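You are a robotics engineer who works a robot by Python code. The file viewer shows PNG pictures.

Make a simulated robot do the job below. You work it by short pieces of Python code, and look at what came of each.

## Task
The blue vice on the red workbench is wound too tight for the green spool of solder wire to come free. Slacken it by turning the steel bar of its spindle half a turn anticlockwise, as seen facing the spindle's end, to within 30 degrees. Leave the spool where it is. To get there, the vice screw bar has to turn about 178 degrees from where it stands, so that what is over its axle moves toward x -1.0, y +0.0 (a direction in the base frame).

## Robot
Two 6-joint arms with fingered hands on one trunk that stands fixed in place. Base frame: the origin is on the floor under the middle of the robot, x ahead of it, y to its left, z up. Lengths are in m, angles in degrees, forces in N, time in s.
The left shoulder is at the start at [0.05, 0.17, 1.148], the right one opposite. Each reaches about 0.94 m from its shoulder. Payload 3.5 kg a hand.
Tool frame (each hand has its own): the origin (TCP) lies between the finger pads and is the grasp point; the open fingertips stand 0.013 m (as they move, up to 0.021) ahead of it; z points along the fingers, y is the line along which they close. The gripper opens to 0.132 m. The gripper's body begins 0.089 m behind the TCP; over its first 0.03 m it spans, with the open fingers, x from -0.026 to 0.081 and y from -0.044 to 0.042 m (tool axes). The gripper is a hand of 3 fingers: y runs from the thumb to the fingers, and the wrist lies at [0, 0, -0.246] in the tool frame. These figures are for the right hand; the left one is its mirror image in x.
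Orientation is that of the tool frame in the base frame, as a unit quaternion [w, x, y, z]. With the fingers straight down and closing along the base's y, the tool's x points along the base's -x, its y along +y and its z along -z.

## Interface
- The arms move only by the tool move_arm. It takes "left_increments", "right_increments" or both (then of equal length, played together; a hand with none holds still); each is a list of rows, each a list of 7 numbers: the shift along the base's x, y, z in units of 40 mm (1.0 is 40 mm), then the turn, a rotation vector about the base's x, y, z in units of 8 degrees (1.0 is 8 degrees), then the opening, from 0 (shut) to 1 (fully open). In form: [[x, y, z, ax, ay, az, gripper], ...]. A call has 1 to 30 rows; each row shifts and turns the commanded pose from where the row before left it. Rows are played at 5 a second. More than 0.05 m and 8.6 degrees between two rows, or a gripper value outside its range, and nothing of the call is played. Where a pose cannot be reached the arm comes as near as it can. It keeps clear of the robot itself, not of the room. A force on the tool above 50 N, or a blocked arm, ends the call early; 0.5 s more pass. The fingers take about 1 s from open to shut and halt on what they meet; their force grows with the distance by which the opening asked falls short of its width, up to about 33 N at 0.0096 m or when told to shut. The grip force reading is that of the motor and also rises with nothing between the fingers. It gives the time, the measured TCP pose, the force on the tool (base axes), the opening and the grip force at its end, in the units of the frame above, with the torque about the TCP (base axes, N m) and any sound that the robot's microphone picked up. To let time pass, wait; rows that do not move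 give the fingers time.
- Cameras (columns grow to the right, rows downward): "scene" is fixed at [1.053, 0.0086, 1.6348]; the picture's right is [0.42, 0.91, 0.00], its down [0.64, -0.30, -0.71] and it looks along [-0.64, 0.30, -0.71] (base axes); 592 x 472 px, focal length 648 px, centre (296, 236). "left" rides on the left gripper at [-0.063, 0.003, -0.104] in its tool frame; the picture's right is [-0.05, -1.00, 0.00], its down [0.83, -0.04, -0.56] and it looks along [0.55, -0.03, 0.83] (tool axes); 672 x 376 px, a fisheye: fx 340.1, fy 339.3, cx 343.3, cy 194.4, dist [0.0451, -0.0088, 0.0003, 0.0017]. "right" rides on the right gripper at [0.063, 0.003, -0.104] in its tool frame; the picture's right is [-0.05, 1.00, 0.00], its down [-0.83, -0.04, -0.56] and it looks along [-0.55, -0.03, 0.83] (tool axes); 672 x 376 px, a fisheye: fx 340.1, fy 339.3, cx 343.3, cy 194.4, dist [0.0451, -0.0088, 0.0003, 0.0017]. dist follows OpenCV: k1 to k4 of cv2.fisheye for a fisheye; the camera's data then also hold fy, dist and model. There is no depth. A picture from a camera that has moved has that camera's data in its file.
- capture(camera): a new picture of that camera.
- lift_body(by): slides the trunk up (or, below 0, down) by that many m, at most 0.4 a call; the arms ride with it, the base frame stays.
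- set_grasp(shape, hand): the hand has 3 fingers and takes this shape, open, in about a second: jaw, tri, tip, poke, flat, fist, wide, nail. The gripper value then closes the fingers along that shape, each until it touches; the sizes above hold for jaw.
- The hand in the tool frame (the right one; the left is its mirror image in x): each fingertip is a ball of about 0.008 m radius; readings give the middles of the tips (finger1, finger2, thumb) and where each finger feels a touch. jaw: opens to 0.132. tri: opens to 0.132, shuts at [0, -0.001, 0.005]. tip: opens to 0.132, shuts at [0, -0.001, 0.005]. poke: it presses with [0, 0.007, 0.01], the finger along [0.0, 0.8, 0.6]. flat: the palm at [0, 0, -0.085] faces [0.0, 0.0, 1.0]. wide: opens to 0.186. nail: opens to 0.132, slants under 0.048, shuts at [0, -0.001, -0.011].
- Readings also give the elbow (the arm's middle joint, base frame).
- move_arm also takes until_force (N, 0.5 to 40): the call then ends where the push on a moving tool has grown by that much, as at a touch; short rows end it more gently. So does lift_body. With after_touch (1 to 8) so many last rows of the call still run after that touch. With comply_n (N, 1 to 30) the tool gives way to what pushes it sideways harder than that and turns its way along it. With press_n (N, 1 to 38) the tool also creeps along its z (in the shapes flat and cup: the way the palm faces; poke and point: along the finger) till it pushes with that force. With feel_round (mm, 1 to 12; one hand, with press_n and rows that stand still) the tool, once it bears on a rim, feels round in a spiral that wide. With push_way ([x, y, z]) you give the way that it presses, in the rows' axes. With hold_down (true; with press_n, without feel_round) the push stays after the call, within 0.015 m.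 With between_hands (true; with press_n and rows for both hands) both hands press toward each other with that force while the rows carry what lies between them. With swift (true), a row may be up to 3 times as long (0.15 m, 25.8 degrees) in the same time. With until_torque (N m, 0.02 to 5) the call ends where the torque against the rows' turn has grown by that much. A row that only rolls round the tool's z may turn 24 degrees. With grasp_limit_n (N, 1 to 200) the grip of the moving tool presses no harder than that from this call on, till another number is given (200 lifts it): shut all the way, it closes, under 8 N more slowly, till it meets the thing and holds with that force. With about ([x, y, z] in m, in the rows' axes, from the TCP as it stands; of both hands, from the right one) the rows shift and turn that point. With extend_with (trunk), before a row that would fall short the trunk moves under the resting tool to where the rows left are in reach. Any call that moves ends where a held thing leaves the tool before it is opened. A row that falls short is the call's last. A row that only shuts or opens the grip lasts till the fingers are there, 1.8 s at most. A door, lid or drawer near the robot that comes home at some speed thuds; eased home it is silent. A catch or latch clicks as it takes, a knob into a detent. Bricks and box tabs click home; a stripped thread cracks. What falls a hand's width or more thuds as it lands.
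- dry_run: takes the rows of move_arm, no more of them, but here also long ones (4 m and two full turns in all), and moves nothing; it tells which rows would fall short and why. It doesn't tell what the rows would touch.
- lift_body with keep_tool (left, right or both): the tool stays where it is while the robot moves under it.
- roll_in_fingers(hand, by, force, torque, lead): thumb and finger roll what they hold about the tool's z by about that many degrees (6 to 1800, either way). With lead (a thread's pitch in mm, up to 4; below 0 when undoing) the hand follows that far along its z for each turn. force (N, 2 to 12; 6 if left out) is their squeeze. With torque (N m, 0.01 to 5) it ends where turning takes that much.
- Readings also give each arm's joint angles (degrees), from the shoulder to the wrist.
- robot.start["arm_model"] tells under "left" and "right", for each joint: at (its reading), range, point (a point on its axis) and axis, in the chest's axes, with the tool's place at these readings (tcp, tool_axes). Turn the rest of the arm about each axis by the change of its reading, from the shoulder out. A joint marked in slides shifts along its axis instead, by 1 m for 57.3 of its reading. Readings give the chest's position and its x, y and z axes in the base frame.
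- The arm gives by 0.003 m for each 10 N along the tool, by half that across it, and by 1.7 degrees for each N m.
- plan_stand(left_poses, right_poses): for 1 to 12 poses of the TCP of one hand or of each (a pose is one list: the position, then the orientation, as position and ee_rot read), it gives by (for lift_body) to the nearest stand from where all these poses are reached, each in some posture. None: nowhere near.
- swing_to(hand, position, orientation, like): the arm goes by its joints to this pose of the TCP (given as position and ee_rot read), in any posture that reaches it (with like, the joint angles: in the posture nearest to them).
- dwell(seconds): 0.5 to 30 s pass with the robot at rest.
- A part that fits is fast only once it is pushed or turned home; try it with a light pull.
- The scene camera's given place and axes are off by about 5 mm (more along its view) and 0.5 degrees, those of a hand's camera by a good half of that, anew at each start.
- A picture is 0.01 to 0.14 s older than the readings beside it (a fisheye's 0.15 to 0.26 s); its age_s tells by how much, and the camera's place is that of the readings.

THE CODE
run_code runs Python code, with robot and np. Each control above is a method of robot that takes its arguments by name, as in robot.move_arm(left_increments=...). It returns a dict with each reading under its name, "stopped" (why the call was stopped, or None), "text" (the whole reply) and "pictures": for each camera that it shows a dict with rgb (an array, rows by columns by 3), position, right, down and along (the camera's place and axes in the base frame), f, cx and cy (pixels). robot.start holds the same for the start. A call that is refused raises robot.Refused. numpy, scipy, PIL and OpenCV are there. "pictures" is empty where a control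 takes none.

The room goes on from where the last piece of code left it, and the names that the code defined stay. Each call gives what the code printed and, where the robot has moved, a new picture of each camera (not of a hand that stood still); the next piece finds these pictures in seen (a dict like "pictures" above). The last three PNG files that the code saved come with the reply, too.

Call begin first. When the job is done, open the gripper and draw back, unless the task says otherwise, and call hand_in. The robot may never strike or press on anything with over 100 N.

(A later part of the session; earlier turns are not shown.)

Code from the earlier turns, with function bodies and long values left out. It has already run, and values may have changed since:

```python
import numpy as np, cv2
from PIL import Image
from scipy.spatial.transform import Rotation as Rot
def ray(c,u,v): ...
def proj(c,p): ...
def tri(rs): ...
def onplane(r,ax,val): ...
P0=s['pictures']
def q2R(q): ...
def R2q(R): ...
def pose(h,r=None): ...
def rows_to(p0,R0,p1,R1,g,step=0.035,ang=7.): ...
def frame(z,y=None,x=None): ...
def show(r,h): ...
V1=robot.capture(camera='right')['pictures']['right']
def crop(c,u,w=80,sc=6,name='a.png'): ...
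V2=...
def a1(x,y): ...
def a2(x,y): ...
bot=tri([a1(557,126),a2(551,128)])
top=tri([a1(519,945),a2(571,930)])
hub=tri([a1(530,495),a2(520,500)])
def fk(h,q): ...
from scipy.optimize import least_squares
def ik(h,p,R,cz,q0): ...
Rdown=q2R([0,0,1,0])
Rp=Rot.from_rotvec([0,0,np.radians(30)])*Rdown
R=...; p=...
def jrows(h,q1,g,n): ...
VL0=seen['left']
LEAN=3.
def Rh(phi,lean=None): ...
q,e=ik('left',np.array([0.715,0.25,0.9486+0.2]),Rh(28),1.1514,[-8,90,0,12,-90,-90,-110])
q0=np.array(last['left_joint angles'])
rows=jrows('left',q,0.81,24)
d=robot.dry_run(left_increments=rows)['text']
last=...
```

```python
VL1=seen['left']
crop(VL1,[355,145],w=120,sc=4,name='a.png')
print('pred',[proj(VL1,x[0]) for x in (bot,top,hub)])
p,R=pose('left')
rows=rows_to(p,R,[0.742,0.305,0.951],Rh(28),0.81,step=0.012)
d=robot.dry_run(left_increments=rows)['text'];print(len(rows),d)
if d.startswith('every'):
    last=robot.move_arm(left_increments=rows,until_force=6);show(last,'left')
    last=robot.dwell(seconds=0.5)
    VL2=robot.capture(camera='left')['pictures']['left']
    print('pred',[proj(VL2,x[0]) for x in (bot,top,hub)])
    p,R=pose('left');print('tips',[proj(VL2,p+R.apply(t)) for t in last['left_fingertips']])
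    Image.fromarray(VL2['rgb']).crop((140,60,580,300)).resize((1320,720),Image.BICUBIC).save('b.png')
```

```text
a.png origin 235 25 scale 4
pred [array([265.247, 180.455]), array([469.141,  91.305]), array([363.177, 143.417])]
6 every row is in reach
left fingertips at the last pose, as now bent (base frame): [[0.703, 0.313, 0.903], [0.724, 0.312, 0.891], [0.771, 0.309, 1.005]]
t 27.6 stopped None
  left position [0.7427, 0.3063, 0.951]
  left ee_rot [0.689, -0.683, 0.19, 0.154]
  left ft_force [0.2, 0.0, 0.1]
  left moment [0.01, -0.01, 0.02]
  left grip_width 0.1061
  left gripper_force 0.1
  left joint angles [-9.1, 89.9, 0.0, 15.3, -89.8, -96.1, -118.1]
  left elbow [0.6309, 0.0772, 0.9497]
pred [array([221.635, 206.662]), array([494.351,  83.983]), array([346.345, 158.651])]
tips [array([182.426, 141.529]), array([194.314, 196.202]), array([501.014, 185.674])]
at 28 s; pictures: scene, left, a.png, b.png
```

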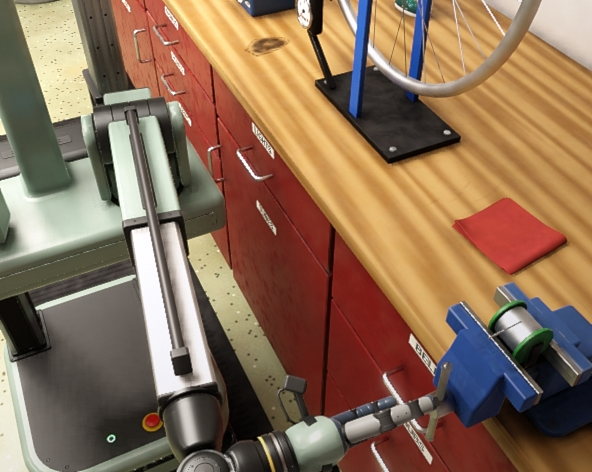

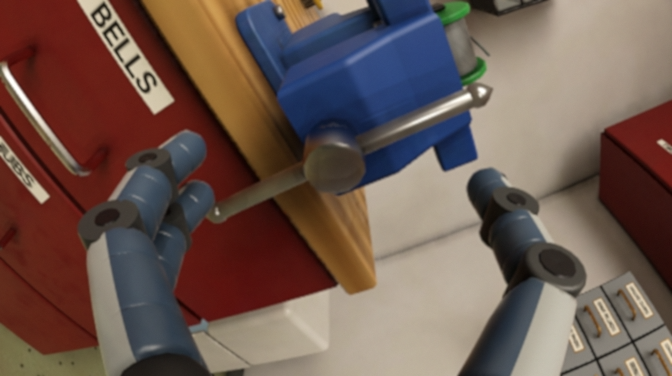

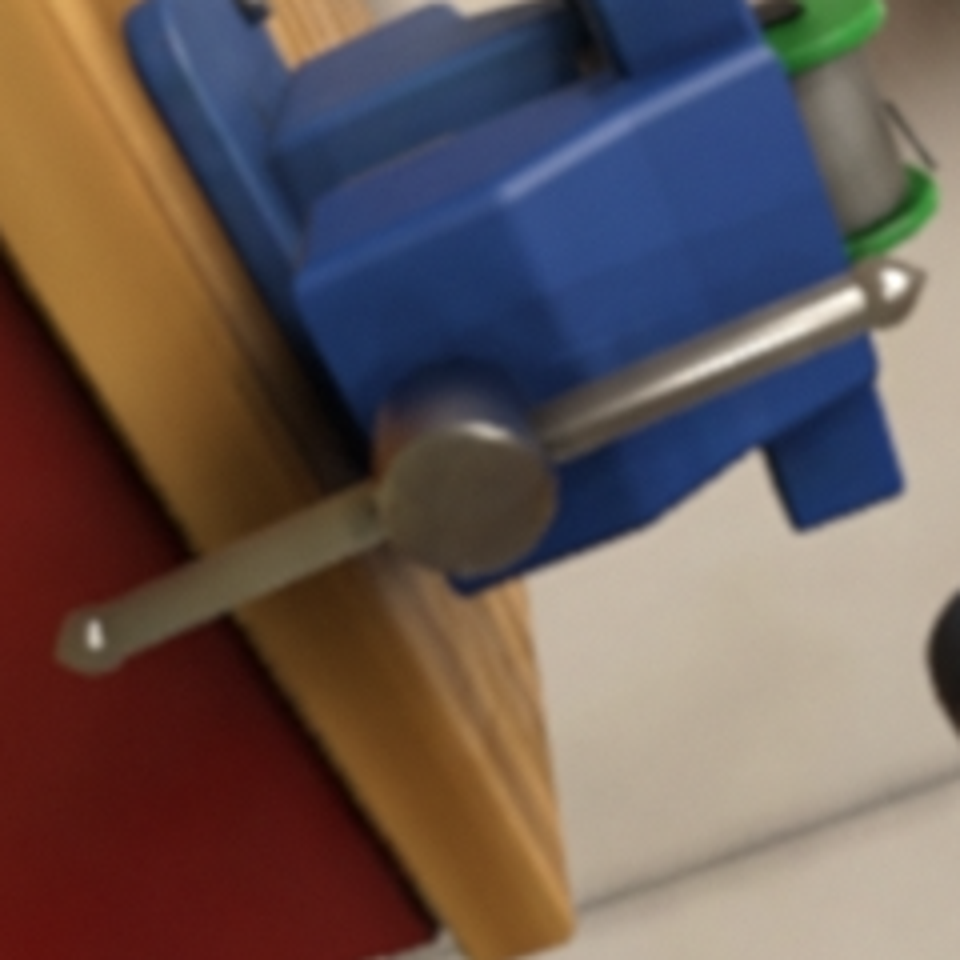

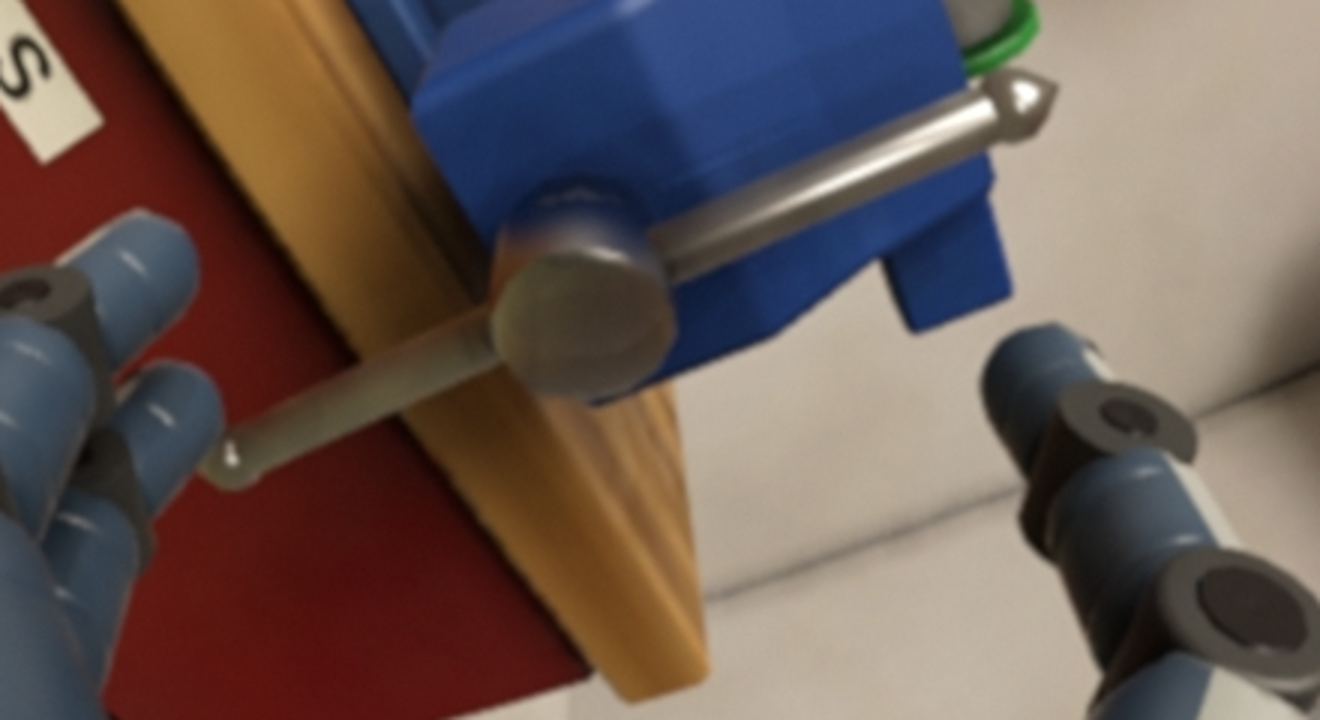

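```python
def cp(x0,y0,sc,x,y): return np.array([x0+x/sc-.5,y0+y/sc-.5])
obs=[('R',V1,0,cp(240,40,6,557,126)),('R',V1,1,cp(240,40,6,519,945)),('R',V1,2,cp(240,40,6,530,495)),
('R',V2,0,cp(219,47,5,551,128)),('R',V2,1,cp(219,47,5,571,930)),('R',V2,2,cp(219,47,5,520,500)),
('R',P0['right'],0,cp(520,60,5,433,340)),('R',P0['right'],2,cp(520,60,5,587,462)),
('L',VL0,0,cp(160,170,7,604,195)),('L',VL0,1,cp(160,170,7,367,828)),('L',VL0,2,cp(160,170,7,495,420)),
('L',VL1,0,cp(235,25,4,92,641)),('L',VL1,1,cp(235,25,4,884,292)),('L',VL1,2,cp(235,25,4,468,497)),
('L',VL2,0,cp(140,60,3,230,460)),('L',VL2,1,cp(140,60,3,1016,103)),('L',VL2,2,cp(140,60,3,585,325)),
('S',P0['scene'],0,cp(380,260,5,248,885)),('S',P0['scene'],1,cp(380,260,5,335,533))]
def adj(c,e):
    M=np.c_[c['right'],c['down'],c['along']];M2=M@Rot.from_rotvec(e[3:]).as_matrix()
    c2=dict(c);c2['position']=c['position']+M@e[:3];c2['right'],c2['down'],c2['along']=M2.T;return c2
p,R=pose('left')
tipobs=[(p+R.apply([-0.012,0.0605,0.005]),cp(140,60,3,140,266)),(p+R.apply([0.012,0.0605,0.005]),cp(140,60,3,170,412)),(p+R.apply([0,-0.0615,0.004]),cp(140,60,3,1043,385))]
def res(x,wt):
    pts=x[:9].reshape(3,3);E={'R':x[9:15],'L':x[15:21],'S':x[21:27]};r=[]
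    for k,c,i,u in obs: r+=list((proj(adj(c,E[k]),pts[i])-u)/1.2)
    for pt,u in tipobs: r+=list((proj(adj(VL2,E['L']),pt)-u)*wt)
    for k,sg in (('R',.6),('L',.6),('S',1)): r+=list(E[k][:3]/(0.004*sg))+list(E[k][3:]/np.radians(.4*sg))
    return np.array(r)
for wt in (0,1/4):
    sol=least_squares(res,np.r_[bot[0],top[0],hub[0],np.zeros(18)],args=(wt,),x_scale=0.003)
    x=sol.x;pts=x[:9].reshape(3,3);print(np.round(pts*1000,1),'mid',np.round((pts[0]+pts[1])*500,1),np.degrees(np.arctan2(*(pts[1]-pts[0])[[0,2]])),sol.cost)
    for k in range(3): print(x[9+6*k:12+6*k]*1000,np.degrees(x[12+6*k:15+6*k]))
    print(np.round(sol.fun[:44],1))
EL=x[15:21];ER=x[9:15];ES=x[21:27]
```

```text
[[ 752.5  348.9  869. ]
 [ 747.8  348.7 1019.6]
 [ 749.3  337.8  945.2]] mid [750.1 348.8 944.3] -1.7876412766916292 12.987416572429382
[ 0.885 -3.014 -0.873] [0.095 0.161 0.086]
[ 0.929 -3.428 -4.239] [0.025 0.223 0.152]
[ 3.196 -2.776  0.284] [ 0.474  0.404 -0.17 ]
[-0.3  0.7 -0.1  0.6 -0.2  0.4 -0.1 -0.4  0.2 -1.4  0.1 -0.5  0.5  0.4  0.4  0.1  0.1  0.3  0.  -0.4 -0.3 -0.5  0.7  0.7  1.3  0.3  1.3  0.8 -1.
 -0.2 -0.4 -0.5 -0.9 -0.7  0.  -0.5  0.3  0.2 -0.   0.  -0.   0.   0.   0. ]
[[ 752.9  348.9  868.5]
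 [ 748.3  348.6 1019.9]
 [ 750.   338.   944.9]] mid [750.6 348.8 944.2] -1.7286841833476951 15.948138016854728
[ 0.703 -2.906 -1.306] [0.109 0.109 0.124]
[ 0.988 -2.315 -5.275] [0.159 0.21  0.203]
[ 3.293 -2.773  0.139] [ 0.449  0.41  -0.161]
[-0.3  0.4 -0.2  0.8 -0.3  0.4 -0.1 -0.6  0.2 -1.2  0.2 -0.6  0.3  0.4  0.4  0.2  0.1  0.1 -0.2 -0.7 -0.4 -0.8  0.8  0.8  1.3  0.4  1.2  0.9 -0.7
 -0.5 -0.6 -0.6 -0.8 -0.9 -0.  -0.4  0.3  0.1 -0.5  0.6 -0.3  1.3  1.   0.8]
at 28 s; pictures: none, as the robot has not moved
```

```python
C=np.array([0.7503,0.3488,0.9443]);off=np.array([0.006,-0.0005,-0.006]);G=0.81
def target(phi,dy=0):
    R=Rh(phi);return C-R.apply(off)+[0,dy,0],R
def path(p,R,tg):
    rows=[]
    for p1,R1 in tg:
        rows.append([*map(float,(p1-p)/0.04),*map(float,np.degrees((R1*R.inv()).as_rotvec())/8),G]);p,R=p1,R1
    return rows
p,R=pose('left')
tg=[target(28,dy) for dy in np.linspace(-0.04,0,6)]
allrows=path(p,R,tg+[target(ph) for ph in np.linspace(28,-165,25)[1:]])
print(robot.dry_run(left_increments=allrows)['text'])
last=robot.move_arm(left_increments=path(p,R,tg),until_force=4);show(last,'left');print(tg[-1][0],R2q(tg[-1][1]))
```

```text
every row is in reach
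left fingertips at the last pose, as now bent (base frame): [[0.783, 0.358, 0.999], [0.76, 0.36, 1.005], [0.739, 0.36, 0.883]]
t 30.6 stopped None
  left position [0.7449, 0.3539, 0.9472]
  left ee_rot [0.691, -0.681, 0.187, 0.157]
  left ft_force [-0.3, 0.1, -0.1]
  left moment [-0.01, -0.03, -0.03]
  left grip_width 0.1061
  left gripper_force 0.2
  left joint angles [-5.1, 89.5, 0.0, 15.3, -90.2, -92.5, -117.6]
  left elbow [0.6334, 0.1172, 0.941]
[0.745 0.355 0.947] [-0.6903455270798547, 0.6813896280216835, -0.1889660679182163, -0.15304591873303094]
at 31 s; pictures: scene, left
```

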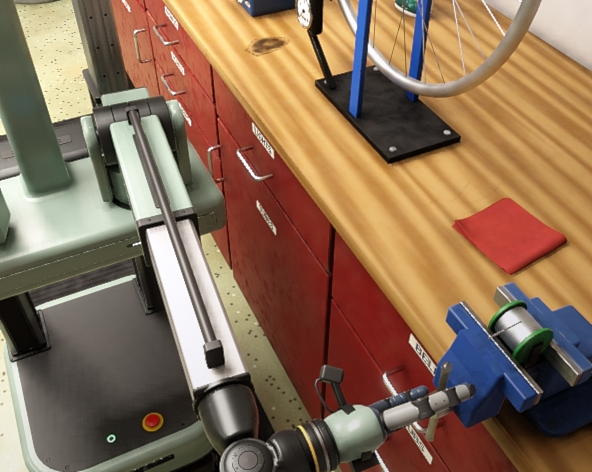

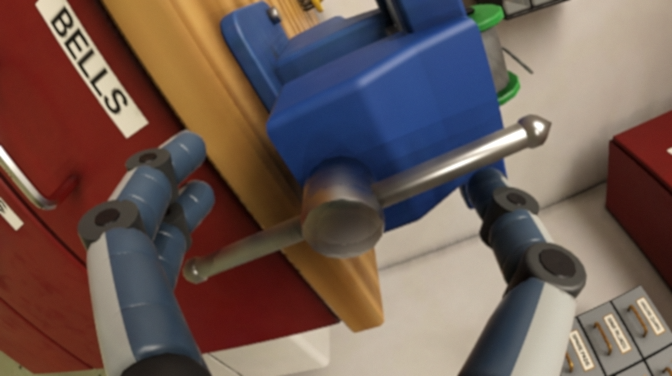

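```python
phi=28.
def mphi(r=None):
    p,R=pose('left',r);xx=(Rot.from_rotvec([0,0,np.radians(LEAN)])*R).apply([1,0,0])
    return np.degrees(np.arctan2(-xx[2],xx[0]))
def turn(to,step=2.,**kw):
    global phi,last
    n=int(np.ceil(abs(to-phi)/step))
    p,R=target(phi)
    last=robot.move_arm(left_increments=path(p,R,[target(ph) for ph in np.linspace(phi,to,n+1)[1:]]),**kw)
    phi=to
    p,R=pose('left')
    print('cmd',to,'meas %.1f'%mphi(),'err',np.round((p-target(to)[0])*1000,1),'F',last['left_ft_force'],'M',last['left_moment'],'w',last['left_grip_width'],last['stopped'],[(k,v) for k,v in last.items() if 'touch' in k or 'sound' in k])
for to in [22,19,17,15,13,11,9]:
    turn(to)
    if last['stopped'] or np.linalg.norm(last['left_ft_force'])>15 or np.linalg.norm(last['left_moment'])>1.2: break
print(last['text'])
```

```text
cmd 22 meas 22.2 err [-0.1  0.1  0.5] F [-0.1, 0.4, -1.0] M [-0.01, -0.03, 0.03] w 0.1061 None []
cmd 19 meas 19.1 err [-1.1  0.7  0.2] F [-0.2, 0.2, -0.1] M [-0.01, -0.02, -0.04] w 0.1061 None []
cmd 17 meas 17.3 err [-1.1  0.6  0.9] F [0.8, 1.0, 0.3] M [0.03, -0.04, 0.01] w 0.1061 None []
cmd 15 meas 15.5 err [-0.9  0.4 -1.3] F [1.1, 0.7, 0.6] M [-0.03, 0.08, 0.04] w 0.1061 None [('left_touch', [None, None, [-0.008, -0.061, -0.0074]])]
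cmd 13 meas 14.0 err [ 0.5  0.2 -1.3] F [1.5, -0.5, 1.0] M [-0.03, 0.45, 0.02] w 0.1062 None [('left_touch', [None, [0.0181, 0.062, -0.009], [-0.0072, -0.061, -0.0078]])]
cmd 11 meas 13.2 err [ 0.7  0.5 -1.5] F [2.7, -0.6, -0.2] M [-0.01, 1.15, 0.0] w 0.1071 None [('left_touch', [None, [0.0173, 0.0631, -0.0082], [-0.006, -0.0621, -0.0081]])]
cmd 9 meas 12.4 err [ 1.2  1.  -0. ] F [3.5, -0.7, 1.2] M [0.03, 1.74, 0.02] w 0.1071 None [('left_touch', [None, [0.0156, 0.0633, -0.0091], [-0.006, -0.0627, -0.009]])]
t: 36.3
left_position: [0.7458, 0.3561, 0.9447]
left_ee_rot: [0.705, -0.701, 0.092, 0.061]
left_ft_force: [3.5, -0.7, 1.2]
left_moment: [0.03, 1.74, 0.02]
left_grip_width: 0.1071
left_gripper_force: 0.0
left_shape: jaw
left_fingertips: [[-0.0116, 0.0606, 0.0056], [0.0123, 0.0621, 0.0049], [-0.0004, -0.063, 0.0035]]
left_touch: [-, [0.0156, 0.0633, -0.0091], [-0.006, -0.0627, -0.009]]
left_joint angles: [-5.0, 89.3, 0.0, 15.3, -90.1, -92.5, -101.7]
left_elbow: [0.6359, 0.1185, 0.9433]
right_position: [0.5521, -0.3202, 0.9219]
right_ee_rot: [-0.001, -0.261, 0.965, 0.0]
right_ft_force: [0.1, 1.0, 0.1]
right_moment: [0.0, 0.0, 0.0]
right_grip_width: 0.1318
right_gripper_force: 0.0
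right_shape: jaw
right_fingertips: [[0.0118, 0.0748, 0.0056], [-0.0114, 0.0732, 0.0058], [-0.0002, -0.0761, 0.0041]]
right_joint angles: [16.6, 112.4, 0.0, 8.4, -0.2, -112.5, -136.8]
right_elbow: [0.4662, -0.2972, 1.1273]
left joints allow a turn about the tool's z of: [70.0, -270.0]
trunk travel left (down, up): [-0.433, 0.277]
chest position: [0.0013, 0.0009, 0.9534]
chest axes: [[1.0, 0.0, -0.0006], [0.0, 1.0, 0.0003], [0.0006, -0.0003, 1.0]]
at 36 s; pictures: scene, left
```

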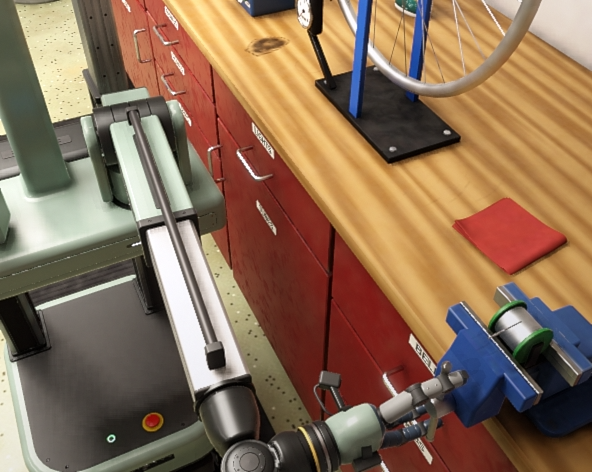

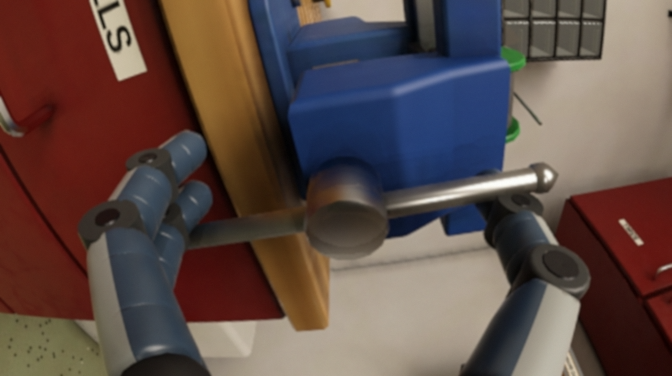

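```python
for to in np.arange(7.5,-6,-1.5):
    turn(float(to))
    if last['stopped'] or np.linalg.norm(last['left_ft_force'])>15 or np.linalg.norm(last['left_moment'])>3.5: break
print(last['left_fingertips'])
```

```text
cmd 7.5 meas 10.6 err [1.2 0.8 0. ] F [5.3, 0.9, 1.5] M [0.06, 1.73, 0.03] w 0.1071 None [('left_touch', [None, [0.0173, 0.0636, -0.0092], [-0.0065, -0.0616, -0.008]])]
cmd 6.0 meas 9.3 err [1.3 0.9 0.3] F [5.0, -0.8, 1.4] M [0.18, 1.72, 0.05] w 0.1066 None [('left_touch', [None, [0.0171, 0.0627, -0.0093], [-0.0061, -0.0623, -0.0074]])]
cmd 4.5 meas 7.5 err [1.5 0.8 0.3] F [5.2, -0.8, 2.0] M [0.24, 1.59, 0.07] w 0.1067 None [('left_touch', [None, [0.0164, 0.0632, -0.009], [-0.0065, -0.0614, -0.009]])]
cmd 3.0 meas 5.9 err [2.  1.4 0.8] F [6.0, 0.4, 1.2] M [0.15, 1.61, 0.04] w 0.1082 None [('left_touch', [None, [0.0151, 0.0631, -0.0087], [-0.0063, -0.0624, -0.0088]])]
cmd 1.5 meas 4.4 err [2.1 1.7 0.8] F [4.1, -0.6, 1.9] M [0.16, 1.52, 0.06] w 0.1069 None [('left_touch', [None, [0.016, 0.0632, -0.0083], [-0.0059, -0.0618, -0.0085]])]
cmd 0.0 meas 2.6 err [ 1.7 -0.1 -1. ] F [5.3, -1.2, 1.6] M [0.12, 1.45, 0.06] w 0.1071 None [('left_touch', [None, [0.0173, 0.0624, -0.0096], [-0.0061, -0.0619, -0.0077]])]
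cmd -1.5 meas 1.0 err [ 1.8 -0.  -0.7] F [4.6, -0.8, 1.2] M [0.29, 1.4, 0.08] w 0.1061 None [('left_touch', [None, [0.0165, 0.0628, -0.0101], [-0.006, -0.0618, -0.0087]])]
cmd -3.0 meas -0.4 err [ 1.8 -0.2 -1. ] F [5.2, -1.5, 2.9] M [0.24, 1.37, 0.07] w 0.107 None [('left_touch', [None, [0.0169, 0.063, -0.0081], [-0.0061, -0.0621, -0.0089]])]
cmd -4.5 meas -1.8 err [ 1.8 -0.2 -0.9] F [6.8, -1.4, 3.1] M [0.26, 1.31, 0.1] w 0.1071 None [('left_touch', [None, [0.0162, 0.0635, -0.0078], [-0.0065, -0.0618, -0.009]])]
[[-0.0116, 0.0606, 0.0056], [0.0119, 0.0608, 0.0047], [-0.0004, -0.063, 0.0035]]
at 43 s; pictures: scene, left
```

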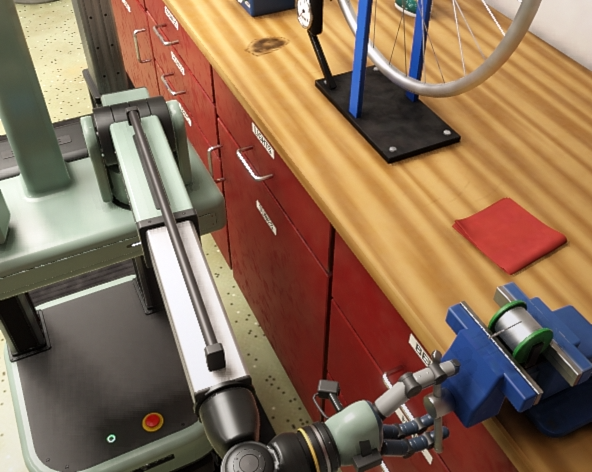

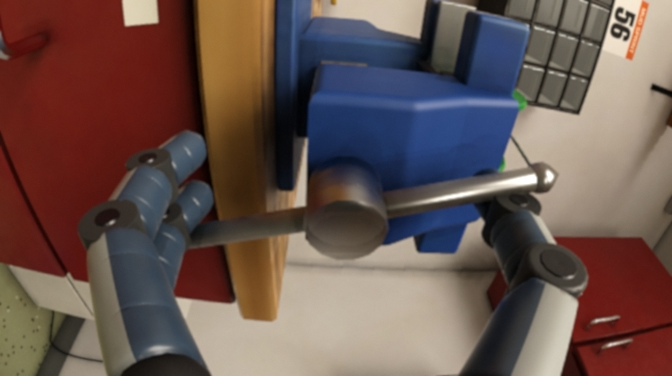

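```python
robot.move_arm(left_increments=[[0.001/0.04,0,0,0,0,0,G]]);C=C+[0.001,0,0]
for to in [-15,-30,-45,-60,-75]:
    turn(float(to),step=3.)
    if last['stopped'] or np.linalg.norm(last['left_ft_force'])>15 or np.linalg.norm(last['left_moment'])>2.5: break
```

```text
cmd -15.0 meas -13.2 err [0.2 0.7 0.5] F [4.8, -1.4, 3.7] M [0.28, 1.0, 0.19] w 0.1069 None [('left_touch', [None, [0.0172, 0.0629, -0.0079], [-0.0059, -0.0609, -0.009]])]
cmd -30.0 meas -29.0 err [ 0.9 -1.9 -0.4] F [4.2, -2.0, 4.7] M [0.07, 0.62, 0.13] w 0.1067 None [('left_touch', [None, [0.0181, 0.0622, -0.006], [-0.0057, -0.0614, -0.0095]])]
cmd -45.0 meas -44.6 err [-0.8 -0.5  1.2] F [2.7, -2.4, 3.6] M [0.07, 0.44, 0.14] w 0.1072 None [('left_touch', [None, [0.0177, 0.0617, -0.0059], [-0.0071, -0.061, -0.0097]])]
cmd -60.0 meas -59.6 err [ 0.5 -1.4  1.5] F [2.6, -1.8, 3.4] M [0.02, 0.3, 0.13] w 0.1064 None [('left_touch', [None, [0.0186, 0.061, -0.0044], [-0.007, -0.0607, -0.0111]])]
cmd -75.0 meas -74.9 err [-0.9 -0.   0.9] F [0.5, -3.0, 4.3] M [-0.02, 0.22, 0.16] w 0.1068 None [('left_touch', [None, None, [-0.0085, -0.0612, -0.0141]])]
at 51 s; pictures: scene, left
```

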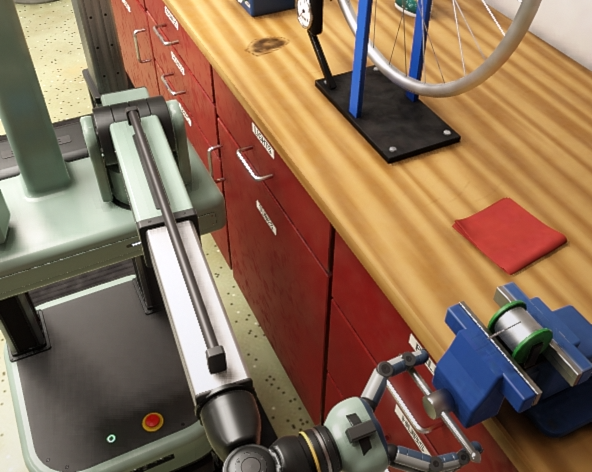

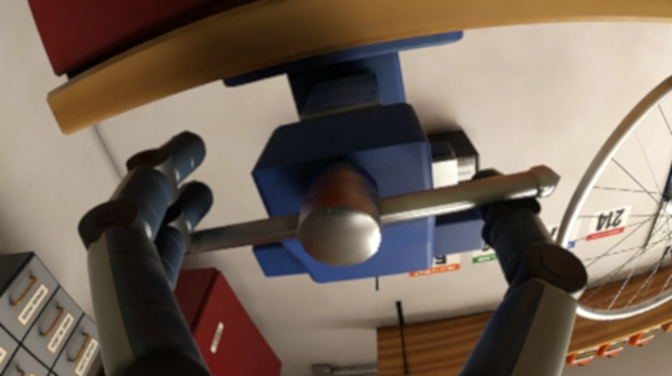

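```python
for to in [-90,-105,-120,-135,-150,-162]:
    turn(float(to),step=3.)
    if last['stopped'] or np.linalg.norm(last['left_ft_force'])>15 or np.linalg.norm(last['left_moment'])>1.5: break
last=robot.dwell(seconds=0.5)
VL3=robot.capture(camera='left')['pictures']['left']
Image.fromarray(VL3['rgb']).crop((140,60,580,300)).resize((1320,720),Image.BICUBIC).save('b.png')
```

```text
cmd -90.0 meas -90.1 err [-1.2 -0.1  0.2] F [-0.8, -1.7, 2.6] M [-0.06, 0.21, 0.1] w 0.107 None [('left_touch', [None, None, [-0.008, -0.0612, -0.0133]])]
cmd -105.0 meas -105.0 err [-1.  -0.1 -1.3] F [-0.7, -1.6, 1.3] M [-0.02, 0.14, 0.05] w 0.1075 None [('left_touch', [None, None, [-0.0084, -0.0625, -0.0147]])]
cmd -120.0 meas -119.6 err [-1.4  0.6 -0.5] F [0.2, -0.2, 1.5] M [-0.02, 0.09, -0.03] w 0.1068 None [('left_touch', [None, None, [-0.0091, -0.0603, -0.014]])]
cmd -135.0 meas -134.8 err [-0.5  0.8 -1.4] F [-0.7, 0.0, 1.5] M [0.01, 0.12, -0.04] w 0.1068 None [('left_touch', [None, None, [-0.0079, -0.061, -0.0142]])]
cmd -150.0 meas -149.7 err [-1.8  1.2 -0.8] F [-1.1, 0.0, 0.5] M [-0.06, 0.08, -0.02] w 0.1068 None [('left_touch', [None, None, [-0.0083, -0.0619, -0.0136]])]
cmd -162.0 meas -161.9 err [-0.4  1.3 -0.1] F [-1.0, -0.5, 0.0] M [-0.07, 0.08, 0.02] w 0.107 None [('left_touch', [None, None, [-0.0076, -0.0619, -0.0143]])]
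at 60 s; pictures: scene, left, b.png
```

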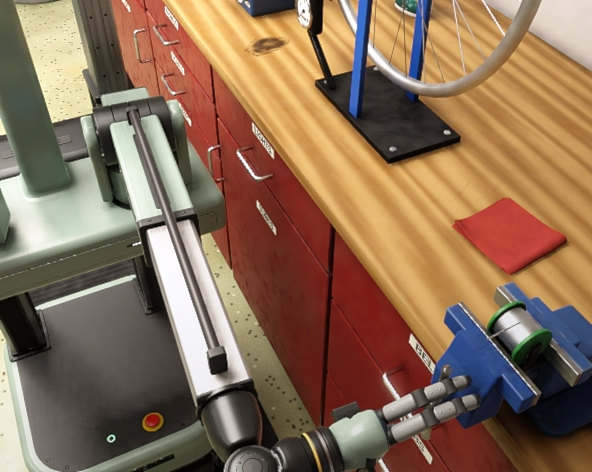

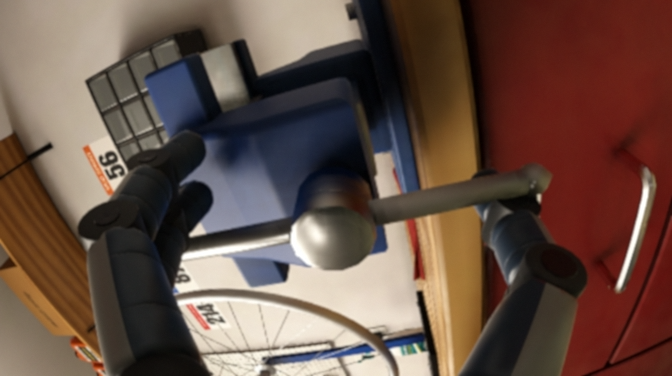

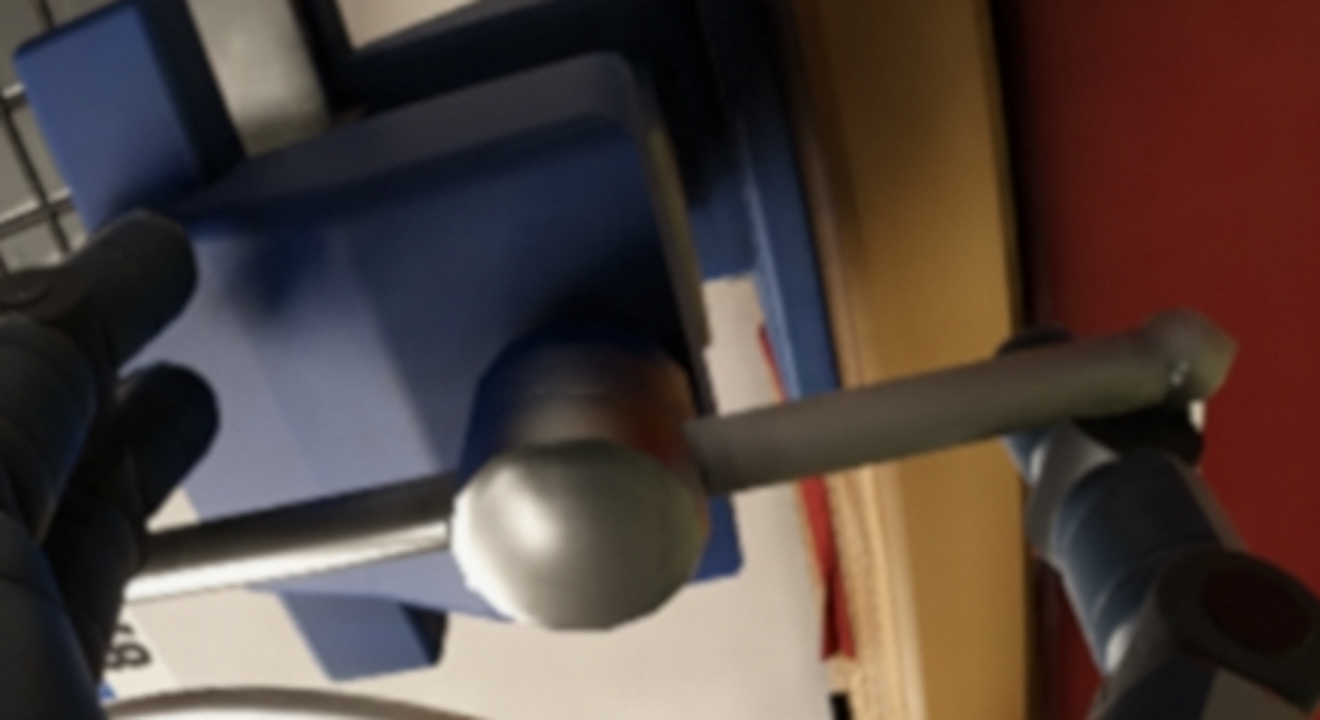

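```python
turn(-151.,step=3.)
p,R=target(phi)
tg=[target(phi,dy) for dy in np.linspace(0,-0.05,7)[1:]]
last=robot.move_arm(left_increments=path(p,R,tg),until_force=4);show(last,'left')
if not last['stopped']:
    p,R=tg[-1]
    last=robot.move_arm(left_increments=rows_to(p,R,[0.725,0.255,0.945],R,G,step=0.015));show(last,'left')
    last=robot.dwell(seconds=1)
    VL4=robot.capture(camera='left')['pictures']['left']
    u=proj(adj(VL4,EL),C);print(u);crop(VL4,u,w=130,sc=4,name='a.png')
```

```text
cmd -151.0 meas -151.3 err [ 0.9  0.5 -0.3] F [-0.1, -0.1, 1.0] M [0.03, -0.04, 0.04] w 0.107 None []
t 63.7 stopped None
  left position [0.7546, 0.3137, 0.9392]
  left ee_rot [-0.155, 0.195, 0.681, 0.689]
  left ft_force [-0.5, -0.6, 0.7]
  left moment [0.04, 0.02, 0.01]
  left grip_width 0.107
  left gripper_force 0.0
  left joint angles [-8.4, 89.1, 0.0, 15.9, -89.7, -95.0, 62.2]
  left elbow [0.6405, 0.082, 0.9373]
t 65.1 stopped None
  left position [0.7207, 0.2633, 0.9446]
  left ee_rot [-0.154, 0.196, 0.68, 0.689]
  left ft_force [-0.3, 0.7, -0.4]
  left moment [0.02, 0.0, 0.02]
  left grip_width 0.107
  left gripper_force 0.0
  left joint angles [-13.0, 89.4, 0.0, 14.5, -89.7, -99.6, 62.0]
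  left elbow [0.6106, 0.0401, 0.9458]
[320.954  72.964]
a.png origin 190 -57 scale 4
at 66 s; pictures: scene, left, a.png
```

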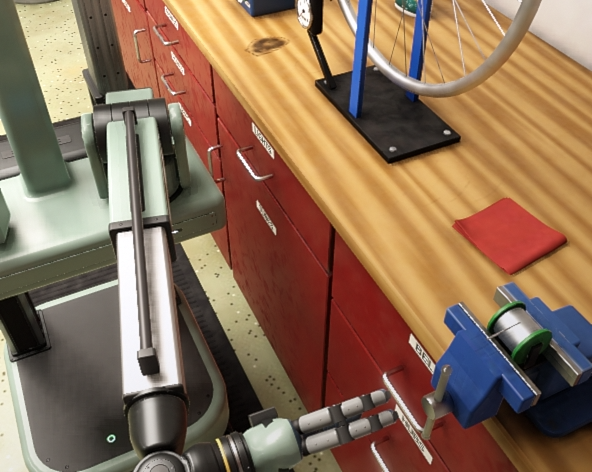

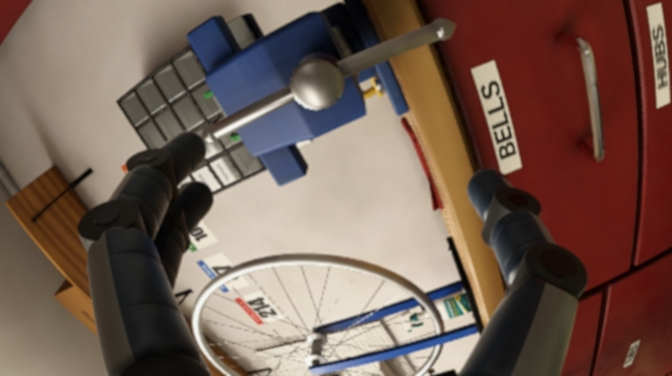

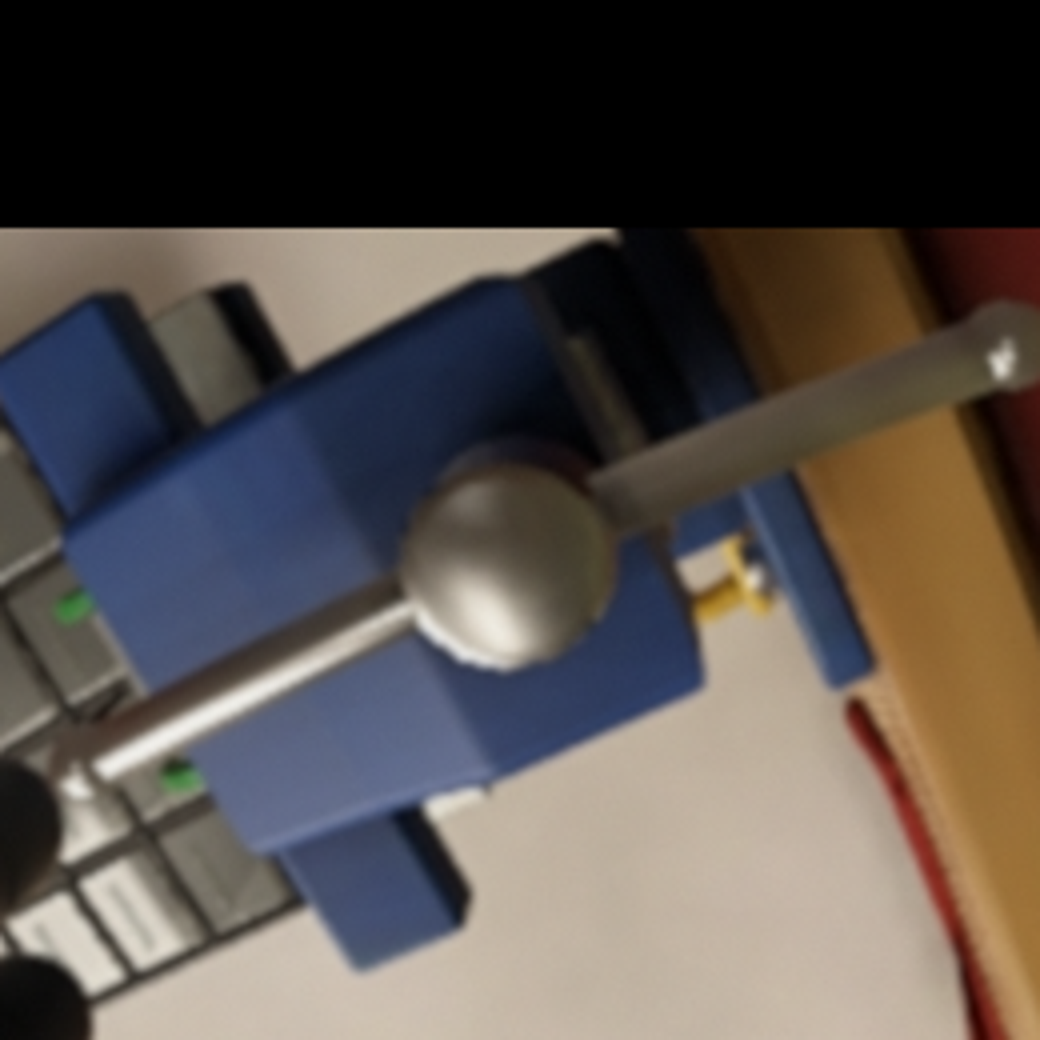

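```python
c=adj(VL4,EL)
lo=onplane(ray(c,*cp(190,-57,4,1008,347)),1,0.346);hi=onplane(ray(c,*cp(190,-57,4,75,768)),1,0.346)
a=np.degrees(np.arctan2(*(hi-lo)[[0,2]]));print(lo,hi,np.linalg.norm(hi-lo),'tilt',a,'turned',180-(a+1.8))
p,R=pose('left')
rows=rows_to(p,R,[0.64,0.20,0.96],R,1,step=0.02)
d=robot.dry_run(left_increments=rows)['text'];print(d)
if d.startswith('every'):
    last=robot.move_arm(left_increments=rows);show(last,'left')
last=robot.dwell(seconds=2)
S=robot.capture(camera='scene')['pictures']['scene']
Image.fromarray(np.hstack([P0['scene']['rgb'][260:472,400:592],S['rgb'][260:472,400:592]])).resize((1536,848),Image.BICUBIC).save('a.png')
```

```text
[0.747 0.346 0.873] [0.751 0.346 1.024] 0.15142280568607924 tilt 1.449121493560327 turned 176.75087850643968
every row is in reach
left fingertips at the last pose, as now bent (base frame): [[0.682, 0.203, 1.008], [0.661, 0.204, 1.019], [0.611, 0.206, 0.905]]
t 68.1 stopped None
  left position [0.6423, 0.1999, 0.9608]
  left ee_rot [-0.154, 0.198, 0.68, 0.689]
  left ft_force [-0.2, 0.7, -0.4]
  left moment [-0.01, 0.0, -0.02]
  left grip_width 0.1321
  left gripper_force 0.1
  left joint angles [-20.5, 90.8, 0.0, 11.1, -90.1, -106.9, 60.5]
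  left elbow [0.5334, -0.0104, 0.957]
at 70 s; pictures: scene, left, a.png
```

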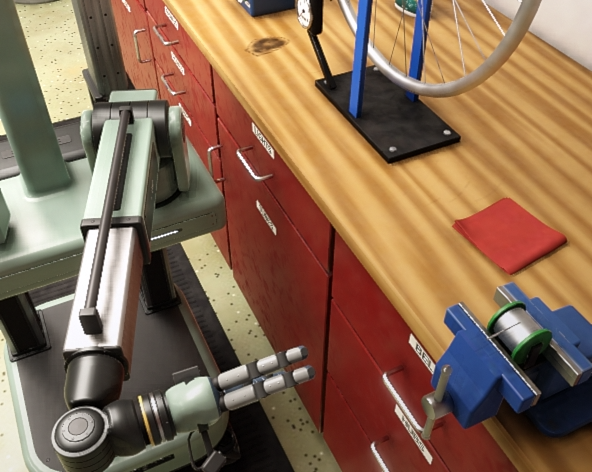

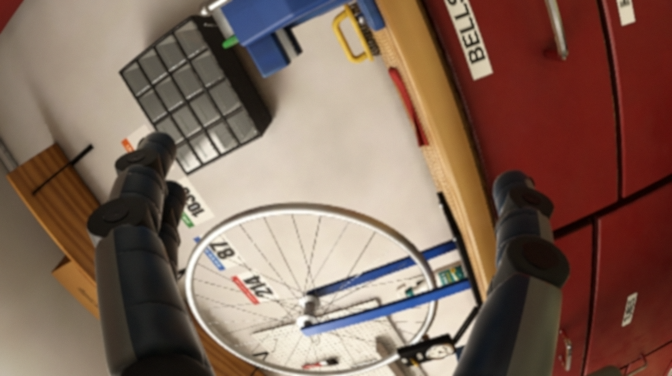

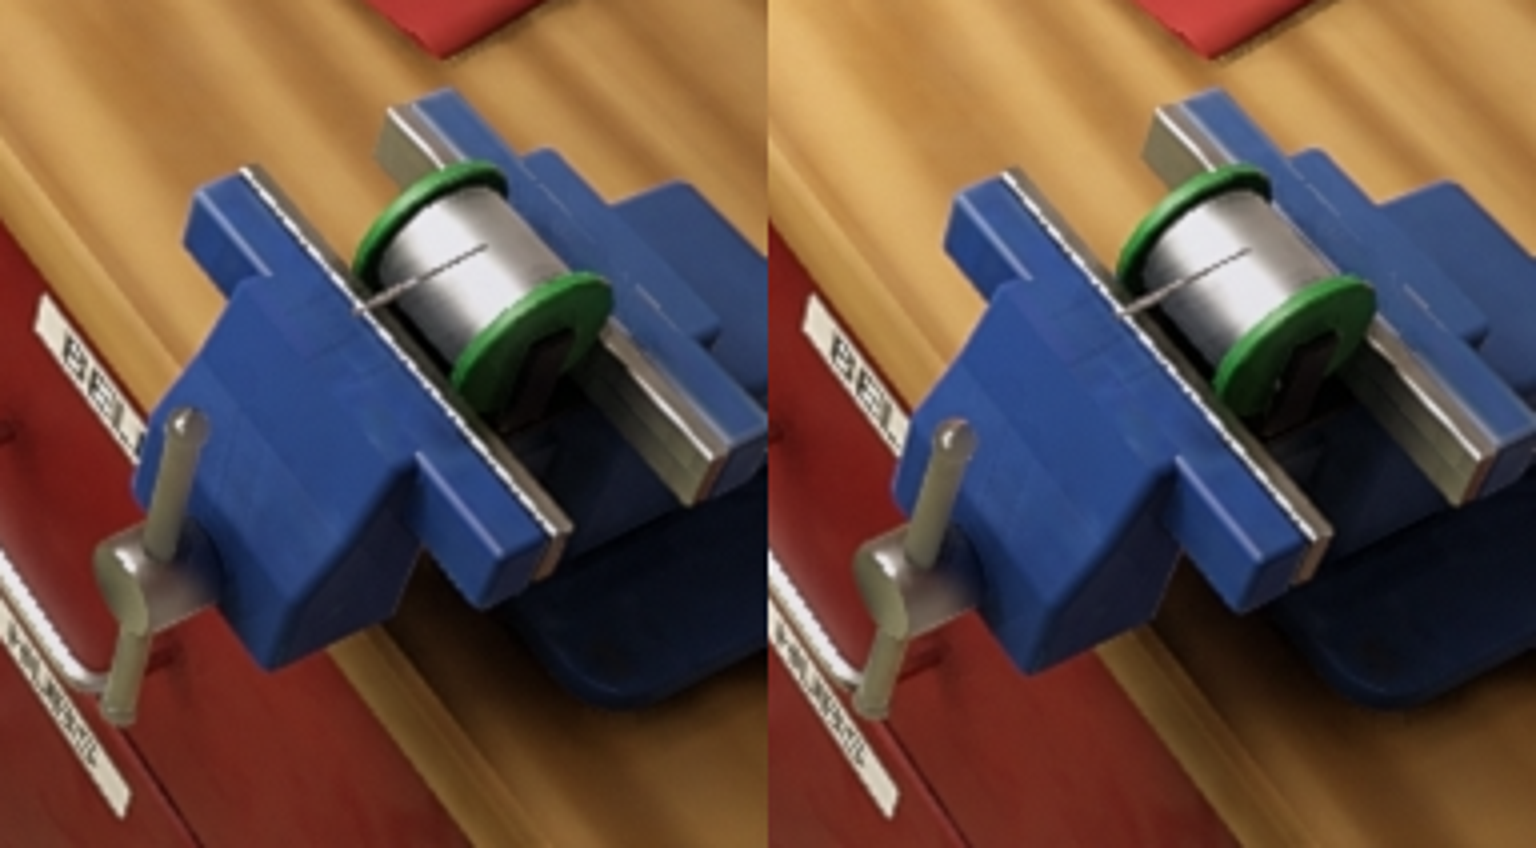

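Request:
hand_in()

```text
Handed in.
```

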